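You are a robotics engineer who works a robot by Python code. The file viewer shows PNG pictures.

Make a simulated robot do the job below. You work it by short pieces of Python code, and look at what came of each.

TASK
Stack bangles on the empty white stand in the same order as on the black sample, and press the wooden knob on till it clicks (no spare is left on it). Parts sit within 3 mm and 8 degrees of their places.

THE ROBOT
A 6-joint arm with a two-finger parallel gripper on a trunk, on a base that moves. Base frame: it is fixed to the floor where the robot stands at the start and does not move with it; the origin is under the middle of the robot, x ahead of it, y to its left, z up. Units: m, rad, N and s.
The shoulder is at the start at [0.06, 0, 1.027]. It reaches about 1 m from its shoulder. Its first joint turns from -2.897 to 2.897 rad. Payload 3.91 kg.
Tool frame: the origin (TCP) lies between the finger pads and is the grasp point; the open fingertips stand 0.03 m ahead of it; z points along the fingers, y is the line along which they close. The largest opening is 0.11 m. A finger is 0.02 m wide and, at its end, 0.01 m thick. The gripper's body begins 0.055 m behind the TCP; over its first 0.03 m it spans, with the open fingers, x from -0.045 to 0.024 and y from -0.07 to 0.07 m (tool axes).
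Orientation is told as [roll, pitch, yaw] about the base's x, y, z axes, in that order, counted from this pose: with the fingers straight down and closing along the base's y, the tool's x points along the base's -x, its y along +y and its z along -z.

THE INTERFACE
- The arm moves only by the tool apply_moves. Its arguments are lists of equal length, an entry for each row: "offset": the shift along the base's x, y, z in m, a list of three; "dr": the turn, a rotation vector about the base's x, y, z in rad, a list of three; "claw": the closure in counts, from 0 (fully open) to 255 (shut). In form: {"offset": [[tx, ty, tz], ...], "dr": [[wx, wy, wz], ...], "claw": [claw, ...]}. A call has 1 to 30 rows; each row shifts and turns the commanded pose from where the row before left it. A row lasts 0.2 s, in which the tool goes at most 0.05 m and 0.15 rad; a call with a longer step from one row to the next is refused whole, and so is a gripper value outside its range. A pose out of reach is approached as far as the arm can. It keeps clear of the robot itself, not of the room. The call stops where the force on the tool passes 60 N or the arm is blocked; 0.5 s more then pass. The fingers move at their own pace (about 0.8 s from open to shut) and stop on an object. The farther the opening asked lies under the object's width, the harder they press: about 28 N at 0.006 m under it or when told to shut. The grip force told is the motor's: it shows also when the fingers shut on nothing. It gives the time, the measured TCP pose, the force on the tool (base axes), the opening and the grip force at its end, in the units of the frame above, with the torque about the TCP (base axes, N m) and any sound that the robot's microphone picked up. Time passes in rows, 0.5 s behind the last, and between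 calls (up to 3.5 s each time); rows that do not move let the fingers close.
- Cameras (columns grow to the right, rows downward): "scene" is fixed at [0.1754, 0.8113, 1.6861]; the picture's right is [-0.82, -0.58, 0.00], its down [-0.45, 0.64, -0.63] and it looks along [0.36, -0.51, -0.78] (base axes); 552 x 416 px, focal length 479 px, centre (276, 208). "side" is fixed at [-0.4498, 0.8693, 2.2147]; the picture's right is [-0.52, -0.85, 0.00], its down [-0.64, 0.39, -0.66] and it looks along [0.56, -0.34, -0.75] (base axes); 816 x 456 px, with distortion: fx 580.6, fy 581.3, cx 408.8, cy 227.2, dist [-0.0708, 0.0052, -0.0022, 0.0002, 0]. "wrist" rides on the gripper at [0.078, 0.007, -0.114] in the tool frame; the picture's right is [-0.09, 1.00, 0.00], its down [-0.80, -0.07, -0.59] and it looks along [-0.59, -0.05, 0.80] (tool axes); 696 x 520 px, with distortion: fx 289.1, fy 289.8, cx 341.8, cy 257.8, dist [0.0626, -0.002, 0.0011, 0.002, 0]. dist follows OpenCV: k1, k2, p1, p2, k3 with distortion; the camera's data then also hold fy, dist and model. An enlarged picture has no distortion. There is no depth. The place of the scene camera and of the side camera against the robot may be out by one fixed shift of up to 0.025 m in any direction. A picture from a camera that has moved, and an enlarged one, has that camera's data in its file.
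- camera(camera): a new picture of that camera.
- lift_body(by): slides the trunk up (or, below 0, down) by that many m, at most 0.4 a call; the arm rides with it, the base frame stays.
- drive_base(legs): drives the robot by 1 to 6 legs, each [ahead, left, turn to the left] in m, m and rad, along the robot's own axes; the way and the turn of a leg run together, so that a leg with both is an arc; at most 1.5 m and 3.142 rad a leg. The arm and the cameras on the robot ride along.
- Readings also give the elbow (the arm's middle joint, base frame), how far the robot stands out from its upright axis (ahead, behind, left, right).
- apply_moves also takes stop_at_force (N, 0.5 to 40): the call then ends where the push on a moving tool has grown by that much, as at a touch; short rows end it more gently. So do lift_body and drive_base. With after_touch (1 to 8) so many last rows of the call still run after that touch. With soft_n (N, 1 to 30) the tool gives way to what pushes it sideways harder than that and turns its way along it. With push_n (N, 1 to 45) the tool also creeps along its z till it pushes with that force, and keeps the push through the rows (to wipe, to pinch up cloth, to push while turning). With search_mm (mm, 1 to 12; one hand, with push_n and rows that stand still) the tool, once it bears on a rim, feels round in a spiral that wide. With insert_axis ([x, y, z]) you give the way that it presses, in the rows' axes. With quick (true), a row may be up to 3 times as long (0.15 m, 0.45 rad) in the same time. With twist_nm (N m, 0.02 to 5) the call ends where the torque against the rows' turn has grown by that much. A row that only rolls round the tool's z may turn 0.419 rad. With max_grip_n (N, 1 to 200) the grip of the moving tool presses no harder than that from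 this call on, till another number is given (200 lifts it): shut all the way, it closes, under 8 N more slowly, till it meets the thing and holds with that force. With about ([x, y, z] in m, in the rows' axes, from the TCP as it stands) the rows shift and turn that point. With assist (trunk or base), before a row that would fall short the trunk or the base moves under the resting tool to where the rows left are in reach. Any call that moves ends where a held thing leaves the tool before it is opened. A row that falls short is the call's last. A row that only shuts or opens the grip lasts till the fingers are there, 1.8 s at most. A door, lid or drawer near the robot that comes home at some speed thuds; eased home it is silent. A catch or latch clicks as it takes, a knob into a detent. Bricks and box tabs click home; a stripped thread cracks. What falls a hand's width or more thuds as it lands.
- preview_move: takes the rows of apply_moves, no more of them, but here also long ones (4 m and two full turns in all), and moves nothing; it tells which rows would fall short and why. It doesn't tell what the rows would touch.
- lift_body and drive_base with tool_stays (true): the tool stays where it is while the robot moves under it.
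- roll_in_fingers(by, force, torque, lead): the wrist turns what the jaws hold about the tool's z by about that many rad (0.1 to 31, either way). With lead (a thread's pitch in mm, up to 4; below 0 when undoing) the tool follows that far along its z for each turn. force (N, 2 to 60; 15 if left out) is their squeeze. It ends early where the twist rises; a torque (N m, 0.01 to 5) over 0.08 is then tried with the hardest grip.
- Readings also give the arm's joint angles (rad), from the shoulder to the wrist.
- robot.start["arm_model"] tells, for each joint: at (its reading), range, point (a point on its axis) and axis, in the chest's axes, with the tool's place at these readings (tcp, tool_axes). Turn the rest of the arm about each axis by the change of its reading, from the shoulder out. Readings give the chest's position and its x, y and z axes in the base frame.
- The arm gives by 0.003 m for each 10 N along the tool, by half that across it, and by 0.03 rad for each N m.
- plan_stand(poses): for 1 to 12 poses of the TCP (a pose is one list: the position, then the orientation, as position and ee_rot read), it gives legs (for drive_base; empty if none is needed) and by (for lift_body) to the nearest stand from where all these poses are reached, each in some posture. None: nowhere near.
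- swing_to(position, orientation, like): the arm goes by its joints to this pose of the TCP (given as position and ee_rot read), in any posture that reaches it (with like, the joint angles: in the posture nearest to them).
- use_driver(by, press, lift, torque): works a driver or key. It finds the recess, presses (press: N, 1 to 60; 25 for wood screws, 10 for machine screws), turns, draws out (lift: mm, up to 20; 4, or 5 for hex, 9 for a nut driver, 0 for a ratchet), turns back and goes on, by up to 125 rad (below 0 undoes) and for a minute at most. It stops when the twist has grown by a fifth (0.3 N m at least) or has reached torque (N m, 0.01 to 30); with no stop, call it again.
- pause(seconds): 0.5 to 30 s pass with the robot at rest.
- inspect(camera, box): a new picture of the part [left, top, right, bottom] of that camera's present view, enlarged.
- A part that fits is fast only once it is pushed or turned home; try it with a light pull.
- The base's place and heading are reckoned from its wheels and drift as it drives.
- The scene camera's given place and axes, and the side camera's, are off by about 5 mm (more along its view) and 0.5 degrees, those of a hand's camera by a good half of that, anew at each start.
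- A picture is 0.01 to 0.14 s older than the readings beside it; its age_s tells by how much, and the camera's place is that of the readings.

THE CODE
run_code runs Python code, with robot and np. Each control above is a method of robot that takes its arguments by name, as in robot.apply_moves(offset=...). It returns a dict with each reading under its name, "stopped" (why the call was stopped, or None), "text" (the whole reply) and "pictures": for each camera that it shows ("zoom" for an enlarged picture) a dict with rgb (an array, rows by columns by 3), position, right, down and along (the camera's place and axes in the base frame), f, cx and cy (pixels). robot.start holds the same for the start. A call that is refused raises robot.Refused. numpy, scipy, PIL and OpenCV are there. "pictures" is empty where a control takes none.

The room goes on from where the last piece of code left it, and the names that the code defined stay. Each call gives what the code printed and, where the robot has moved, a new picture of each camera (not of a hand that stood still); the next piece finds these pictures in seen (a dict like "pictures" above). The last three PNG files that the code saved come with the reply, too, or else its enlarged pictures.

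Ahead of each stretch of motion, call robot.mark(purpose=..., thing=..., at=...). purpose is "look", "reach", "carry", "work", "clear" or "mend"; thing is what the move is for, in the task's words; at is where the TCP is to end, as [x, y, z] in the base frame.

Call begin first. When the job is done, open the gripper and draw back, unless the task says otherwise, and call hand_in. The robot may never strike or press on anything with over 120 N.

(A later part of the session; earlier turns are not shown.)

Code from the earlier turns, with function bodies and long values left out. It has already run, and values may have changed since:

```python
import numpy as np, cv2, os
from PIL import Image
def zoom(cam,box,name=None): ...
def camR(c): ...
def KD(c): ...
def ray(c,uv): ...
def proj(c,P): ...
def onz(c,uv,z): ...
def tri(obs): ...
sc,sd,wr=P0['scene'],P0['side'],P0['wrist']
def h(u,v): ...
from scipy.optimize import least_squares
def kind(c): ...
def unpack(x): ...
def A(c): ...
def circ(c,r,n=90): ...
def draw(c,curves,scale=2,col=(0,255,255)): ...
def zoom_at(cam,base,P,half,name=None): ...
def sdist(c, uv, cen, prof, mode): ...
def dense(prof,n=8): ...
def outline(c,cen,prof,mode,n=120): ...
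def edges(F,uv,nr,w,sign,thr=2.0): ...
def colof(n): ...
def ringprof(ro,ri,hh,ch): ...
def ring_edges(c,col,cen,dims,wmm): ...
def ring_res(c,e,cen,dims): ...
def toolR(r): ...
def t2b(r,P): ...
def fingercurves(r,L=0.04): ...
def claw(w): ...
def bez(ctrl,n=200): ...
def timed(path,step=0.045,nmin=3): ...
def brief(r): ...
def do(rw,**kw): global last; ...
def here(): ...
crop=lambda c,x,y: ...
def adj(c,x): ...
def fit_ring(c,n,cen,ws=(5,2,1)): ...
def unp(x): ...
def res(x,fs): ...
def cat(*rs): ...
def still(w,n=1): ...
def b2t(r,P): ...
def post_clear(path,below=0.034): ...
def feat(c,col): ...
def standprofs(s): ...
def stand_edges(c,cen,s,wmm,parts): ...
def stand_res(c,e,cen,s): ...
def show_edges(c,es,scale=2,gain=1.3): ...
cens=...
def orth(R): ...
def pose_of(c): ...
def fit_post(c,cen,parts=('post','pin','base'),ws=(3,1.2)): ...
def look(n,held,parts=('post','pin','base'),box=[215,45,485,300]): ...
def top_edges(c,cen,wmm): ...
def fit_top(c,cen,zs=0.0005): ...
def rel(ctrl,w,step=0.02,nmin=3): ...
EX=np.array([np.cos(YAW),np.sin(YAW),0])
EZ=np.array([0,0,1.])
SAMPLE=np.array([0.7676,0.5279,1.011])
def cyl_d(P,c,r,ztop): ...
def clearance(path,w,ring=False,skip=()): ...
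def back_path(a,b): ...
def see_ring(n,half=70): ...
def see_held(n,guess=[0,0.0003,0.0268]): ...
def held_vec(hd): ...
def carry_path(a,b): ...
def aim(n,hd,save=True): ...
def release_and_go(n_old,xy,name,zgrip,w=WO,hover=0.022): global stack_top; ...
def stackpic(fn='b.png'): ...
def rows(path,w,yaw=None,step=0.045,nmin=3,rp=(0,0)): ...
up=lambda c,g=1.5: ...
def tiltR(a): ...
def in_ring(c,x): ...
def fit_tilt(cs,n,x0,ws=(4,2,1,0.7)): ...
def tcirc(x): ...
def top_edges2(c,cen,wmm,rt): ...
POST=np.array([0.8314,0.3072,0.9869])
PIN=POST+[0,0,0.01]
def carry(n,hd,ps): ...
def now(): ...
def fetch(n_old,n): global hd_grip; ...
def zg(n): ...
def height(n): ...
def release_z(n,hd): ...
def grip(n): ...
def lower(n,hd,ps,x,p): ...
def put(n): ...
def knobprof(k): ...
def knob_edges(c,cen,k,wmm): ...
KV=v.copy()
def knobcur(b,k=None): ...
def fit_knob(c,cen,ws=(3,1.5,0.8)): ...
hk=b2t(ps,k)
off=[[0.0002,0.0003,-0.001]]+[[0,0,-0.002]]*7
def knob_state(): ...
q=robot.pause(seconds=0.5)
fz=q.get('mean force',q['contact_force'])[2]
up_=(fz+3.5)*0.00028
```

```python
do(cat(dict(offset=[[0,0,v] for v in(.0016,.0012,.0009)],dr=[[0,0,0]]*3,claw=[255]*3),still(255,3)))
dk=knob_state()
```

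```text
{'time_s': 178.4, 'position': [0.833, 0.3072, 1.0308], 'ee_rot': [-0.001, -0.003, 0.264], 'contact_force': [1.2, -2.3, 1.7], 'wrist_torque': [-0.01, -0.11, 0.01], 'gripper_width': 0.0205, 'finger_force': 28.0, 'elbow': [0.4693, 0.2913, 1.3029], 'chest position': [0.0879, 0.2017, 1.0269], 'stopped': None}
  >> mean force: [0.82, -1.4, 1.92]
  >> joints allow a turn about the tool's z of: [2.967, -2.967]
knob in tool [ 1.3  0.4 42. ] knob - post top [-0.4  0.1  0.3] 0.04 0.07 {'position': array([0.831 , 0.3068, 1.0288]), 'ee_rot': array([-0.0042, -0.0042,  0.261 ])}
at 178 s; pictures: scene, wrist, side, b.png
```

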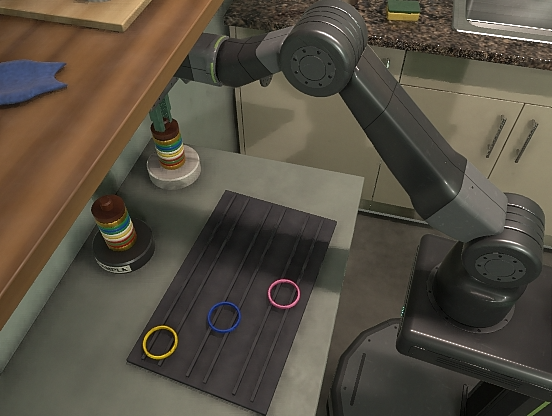

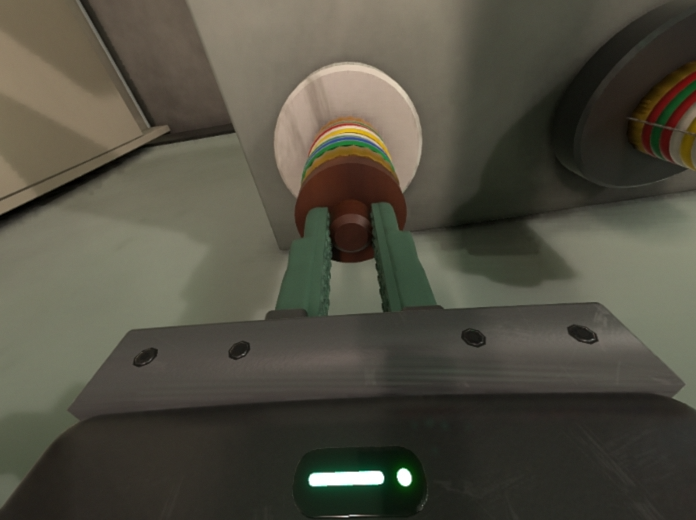

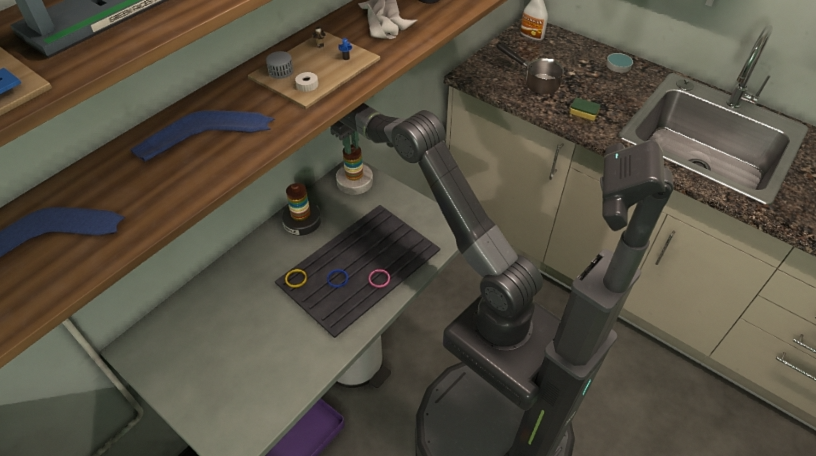

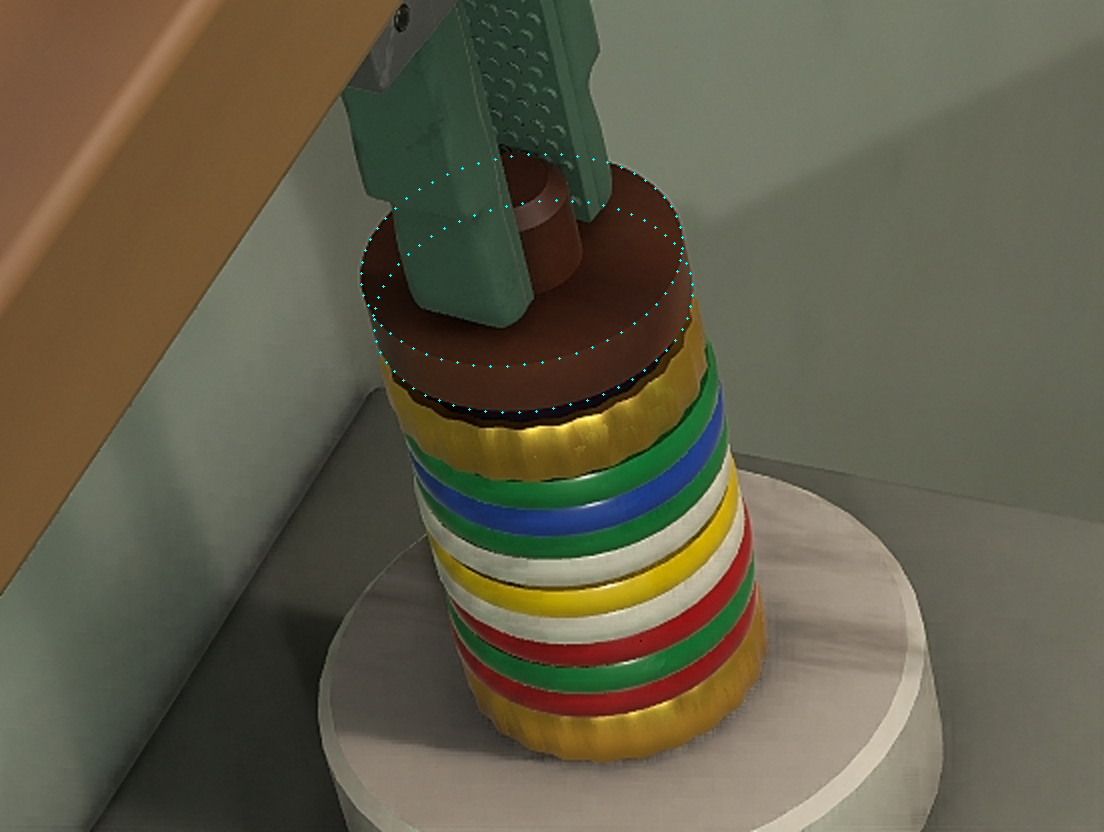

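```python
do(cat(dict(offset=[[0,0,.001]]*8,dr=[[0,0,0]]*8,claw=[255]*8),still(255,2)),stop_at_force=4.5)
dk=knob_state()
```

```text
{'time_s': 179.7, 'position': [0.8331, 0.3072, 1.0308], 'ee_rot': [-0.001, -0.003, 0.264], 'contact_force': [1.2, -1.7, -1.5], 'wrist_torque': [-0.07, -0.09, -0.02], 'gripper_width': 0.0205, 'finger_force': 28.2, 'elbow': [0.4691, 0.2902, 1.3043], 'chest position': [0.0893, 0.2023, 1.0271], 'stopped': "stopped in row 4: the force on the tool changed by as much as was asked; the commanded pose now lies on the row's line, as far along as the tool got"}
  >> joints allow a turn about the tool's z of: [2.967, -2.967]
  >> stopped in row 4: the force on the tool changed by as much as was asked; the commanded pose now lies on the row's line, as far along as the tool got
knob in tool [ 1.3  0.4 42. ] knob - post top [-0.3  0.1  0.2] 0.03 0.07 {'position': array([0.831 , 0.3068, 1.0287]), 'ee_rot': array([-0.004 , -0.0034,  0.261 ])}
at 180 s; pictures: scene, wrist, side, b.png
```

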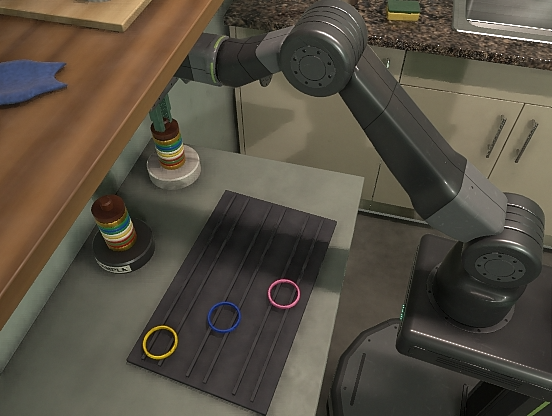

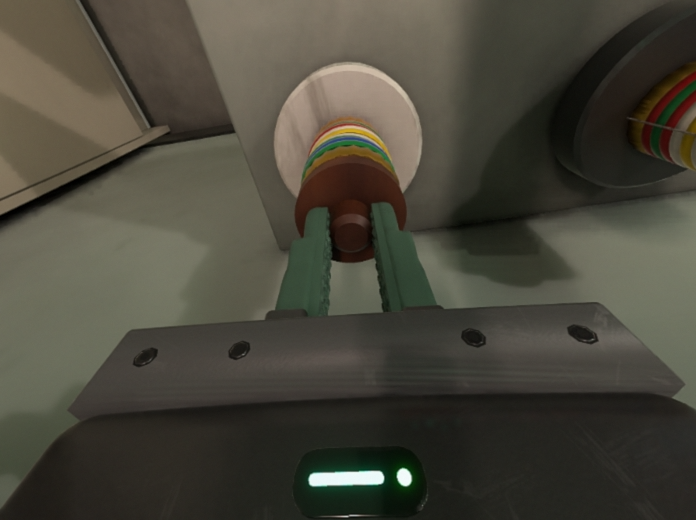

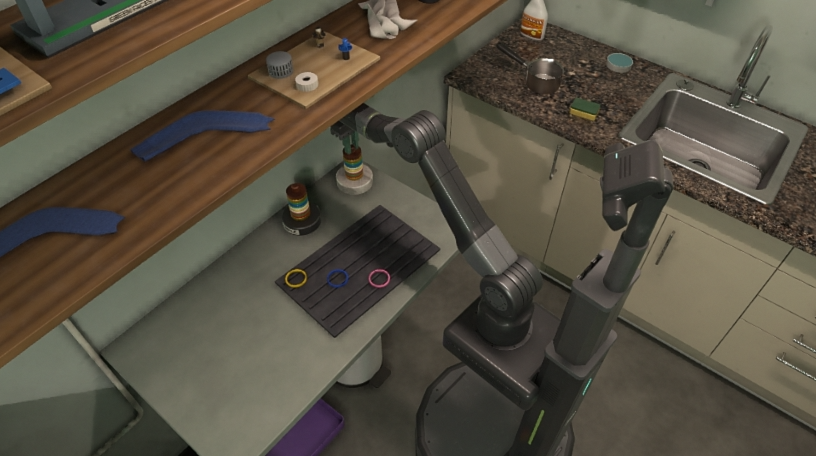

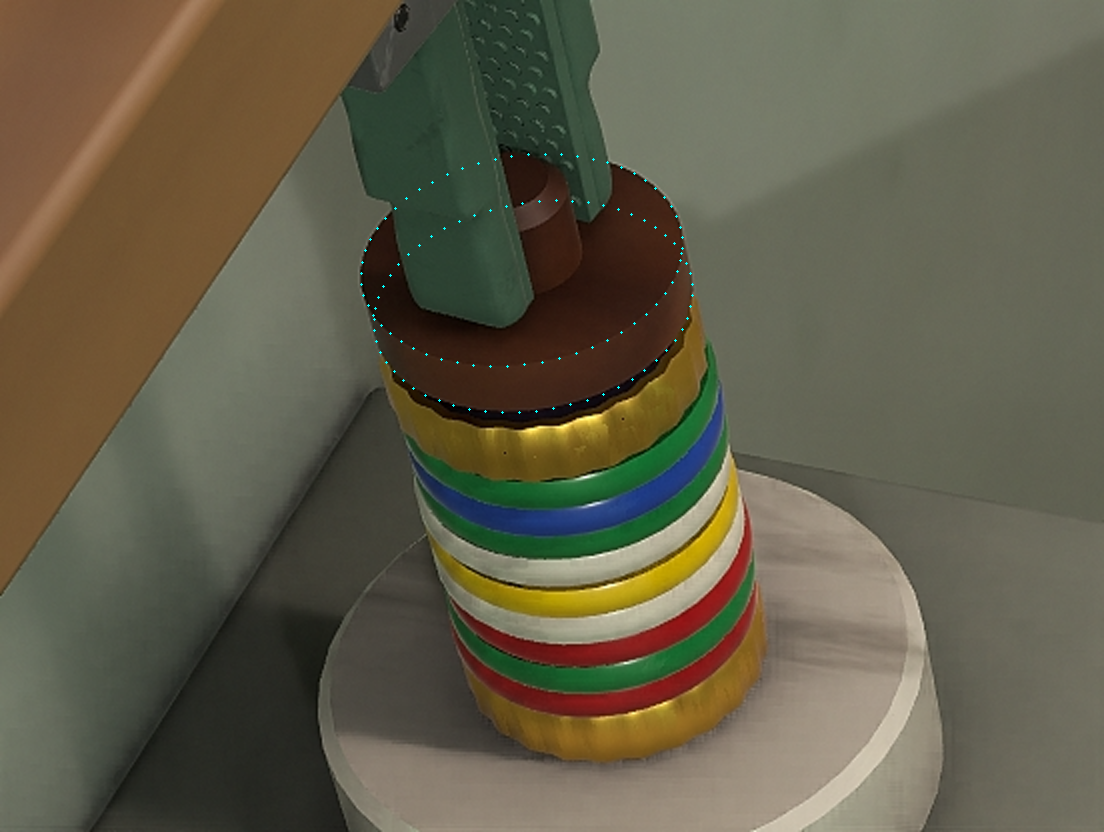

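```python
a=here();goal=a-0.25*EX+0.025*EZ
robot.mark(purpose='clear',thing='wooden knob',at=goal.tolist())
rw=cat(still(claw(0.045),1),rows(bez([a,a+0.025*EZ-0.005*EX,a+0.028*EZ-0.06*EX,goal]),0,step=0.04))
assert 'every row' in robot.preview_move(**rw)['text']
do(rw)
f1=zoom_at('scene',A(sc),PIN-[0,0,0.05],38);f2=zoom_at('scene',A(sc),SAMPLE-[0,0,0.065],44)
f3=zoom_at('side',A(sd),(PIN+SAMPLE)/2-[0,0,0.065],48)
Image.fromarray(cv2.resize(np.hstack([f2['rgb'][:,100:450],f1['rgb'][:,100:450]]),None,fx=2,fy=2,interpolation=cv2.INTER_CUBIC)).save('a.png')
Image.fromarray(cv2.resize(f3['rgb'],None,fx=2,fy=2,interpolation=cv2.INTER_CUBIC)).save('b.png')
```

```text
{'time_s': 182.4, 'position': [0.5912, 0.243, 1.055], 'ee_rot': [-0.001, -0.001, 0.264], 'contact_force': [-1.2, -0.3, 0.7], 'wrist_torque': [0.03, -0.03, 0.0], 'gripper_width': 0.1101, 'finger_force': 0.2, 'elbow': [0.2681, 0.241, 1.4417], 'chest position': [0.0867, 0.2038, 1.0274], 'stopped': None}
  >> joints allow a turn about the tool's z of: [2.967, -2.793]
at 182 s; pictures: scene, wrist, side, a.png, b.png
```

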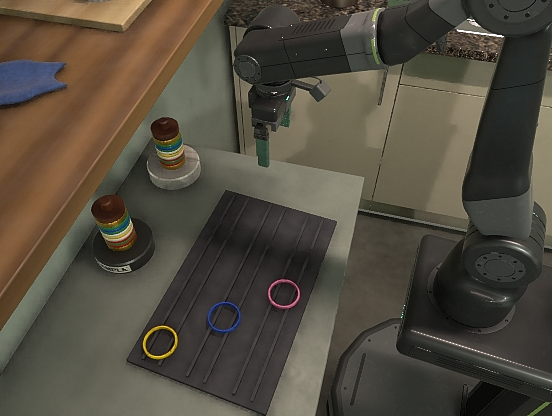

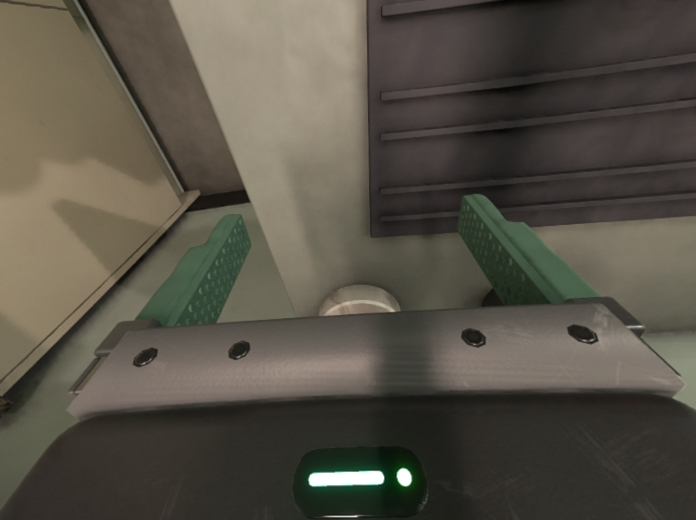

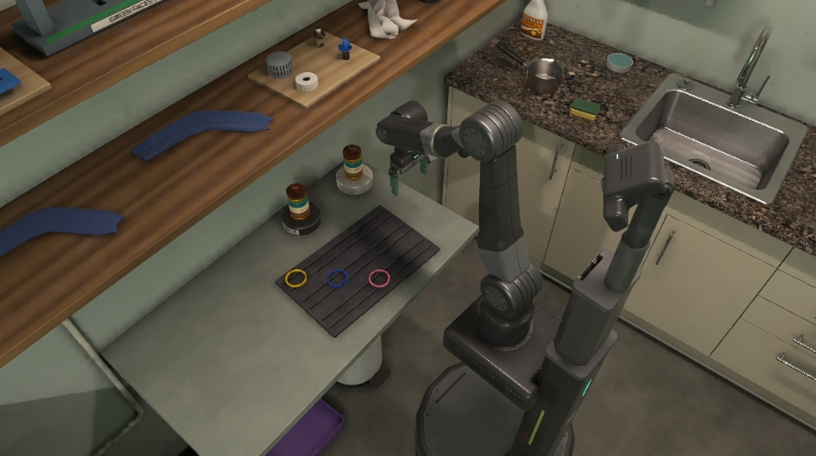

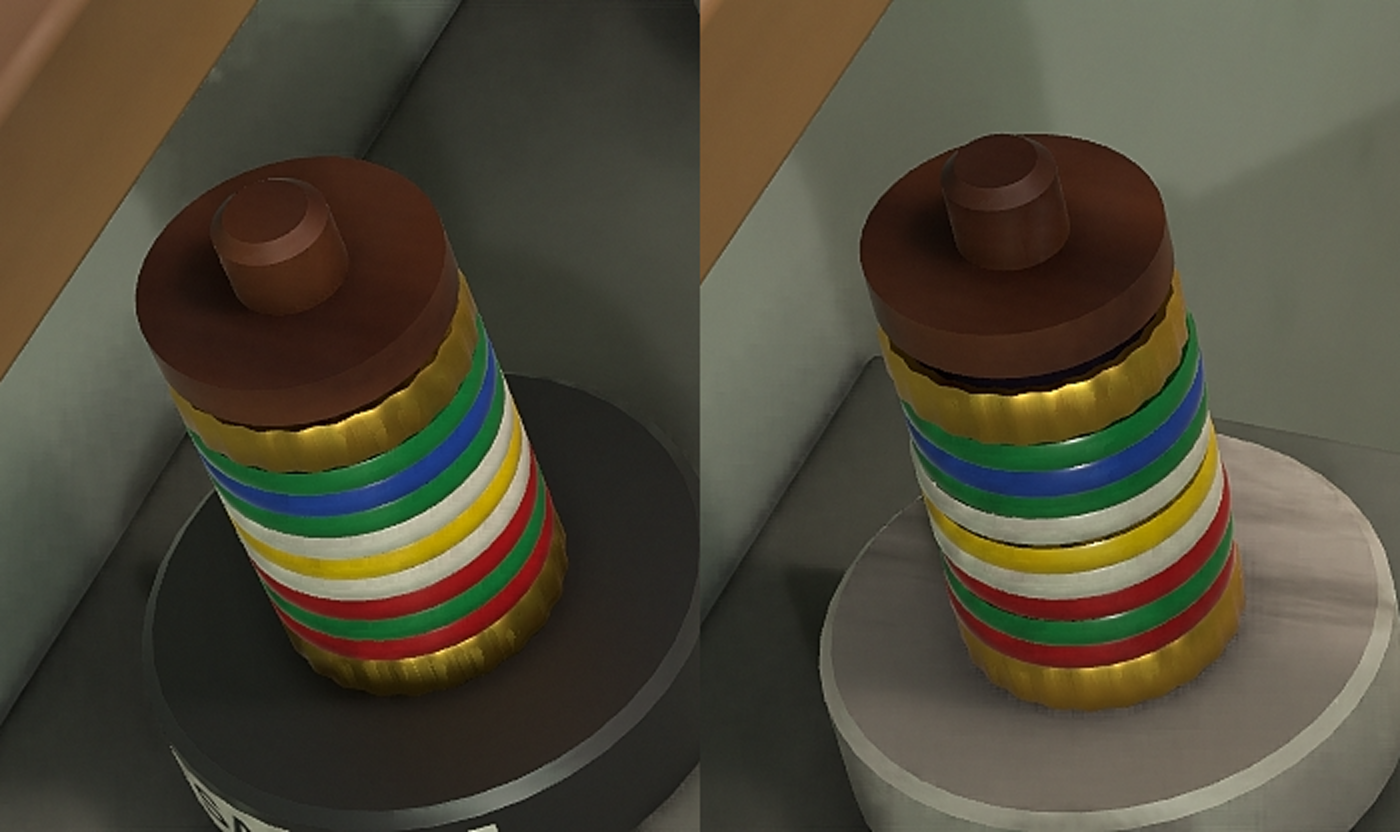

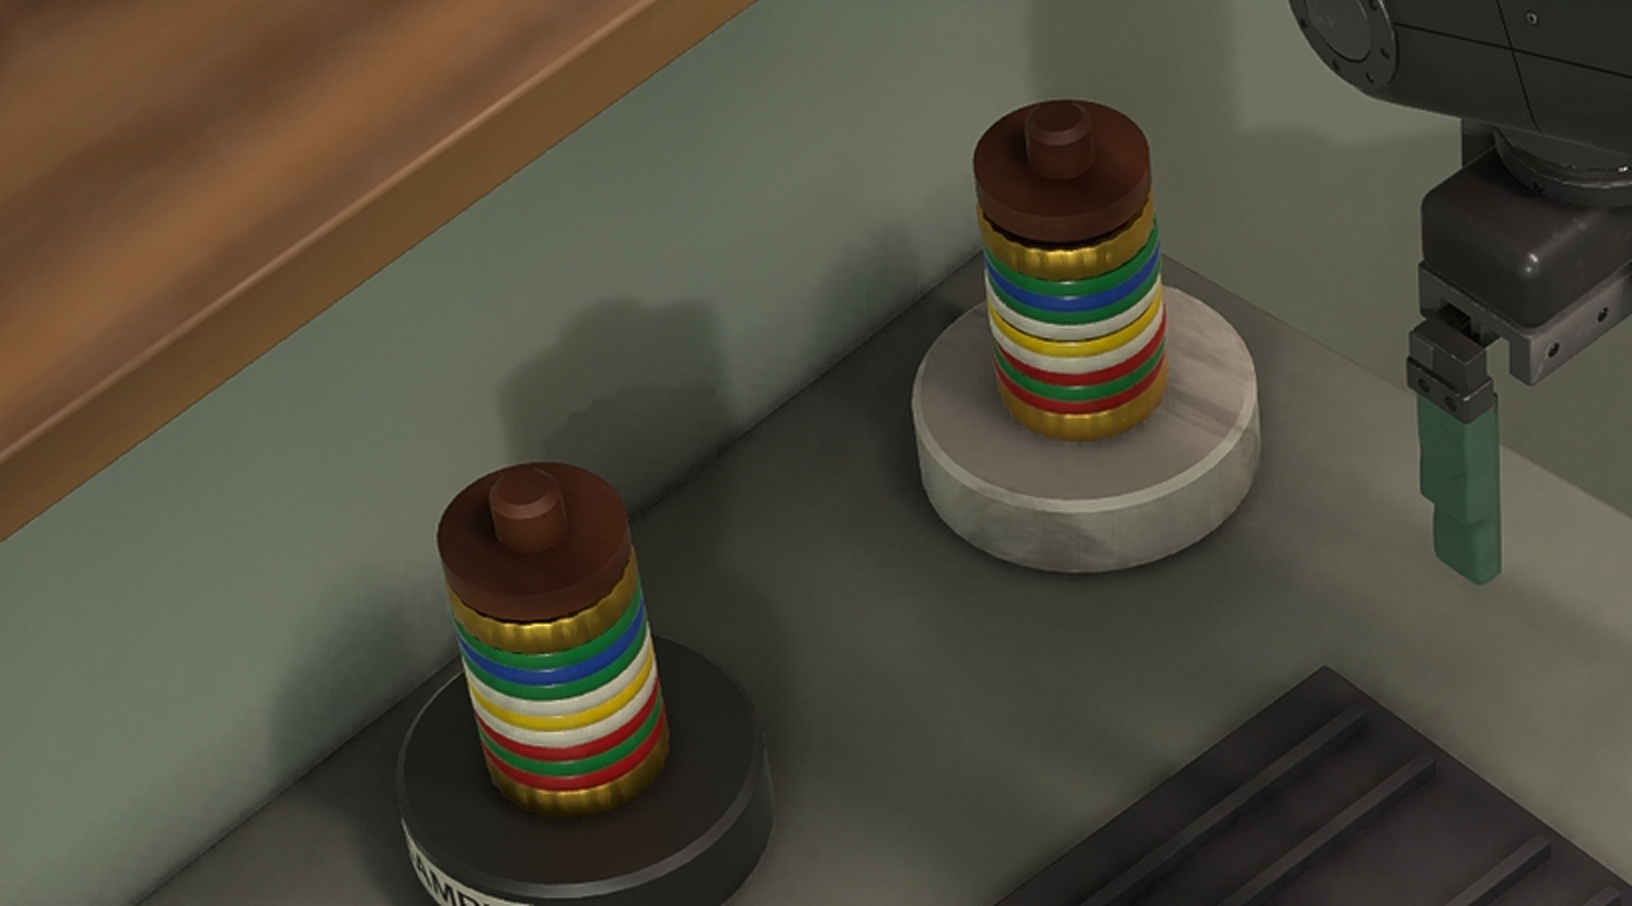

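```python
g1_=zoom_at('side',A(sd),PIN-[0,0,0.06],38);g2_=zoom_at('side',A(sd),SAMPLE-[0,0,0.07],38);f1=zoom_at('scene',A(sc),PIN-[0,0,0.065],44);f2=zoom_at('scene',A(sc),SAMPLE-[0,0,0.085],48)
ims=[]
for nm,cs,c0 in(('mine',[A(f1),A(g1_)],POST),('sample',[A(f2),A(g2_)],np.array([0.766,0.5285,0.987]))):
    v=np.array(c0)
    for wmm in(3,1.5,1):
        es=[knob_edges(c,v,KV[3:],wmm) for c in cs]
        v=least_squares(lambda v:np.concatenate([sdist(c,e,v,knobprof(KV[3:]),'out') for c,e in zip(cs,es)])*1e3,v,x_scale=.001,loss='cauchy',f_scale=.3).x
    print(nm,'knob underside',v*1e3)
    b=onz(cs[0],proj(cs[0],v),0.9869)[0]
    ims.append(draw(cs[0],knobcur(b)[:1]+[circ(b-[0,0,.0055],.029,60),circ(b-[0,0,.0935],.0577,90)],2)[:,200:900])
Image.fromarray(np.hstack(ims)).save('a.png')
```

```text
mine knob underside [831.2923 307.7418 987.0373]
sample knob underside [763.9528 529.3039 986.6423]
at 182 s; pictures: a.png
```

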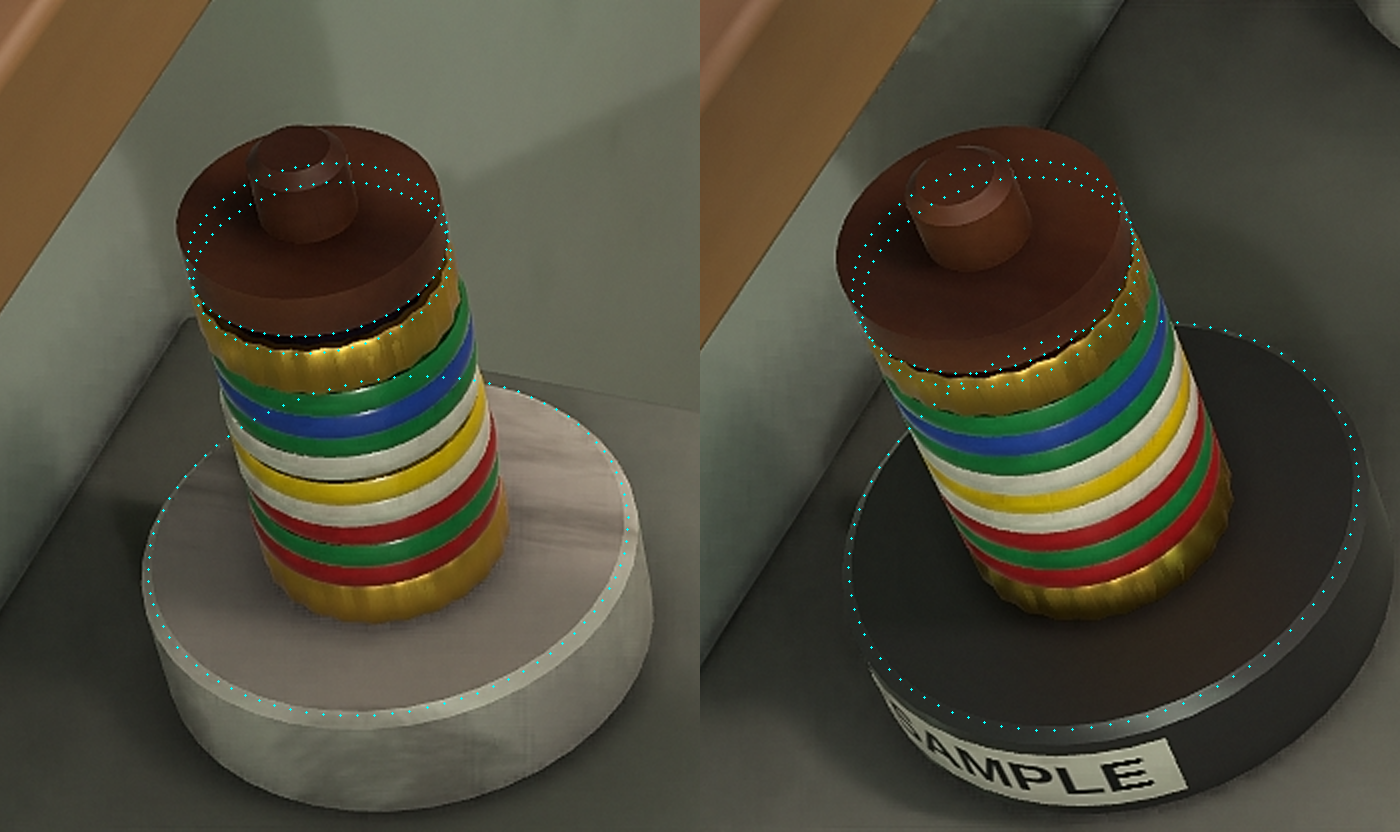

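Request:
hand_in()

```text
Handed in.
```

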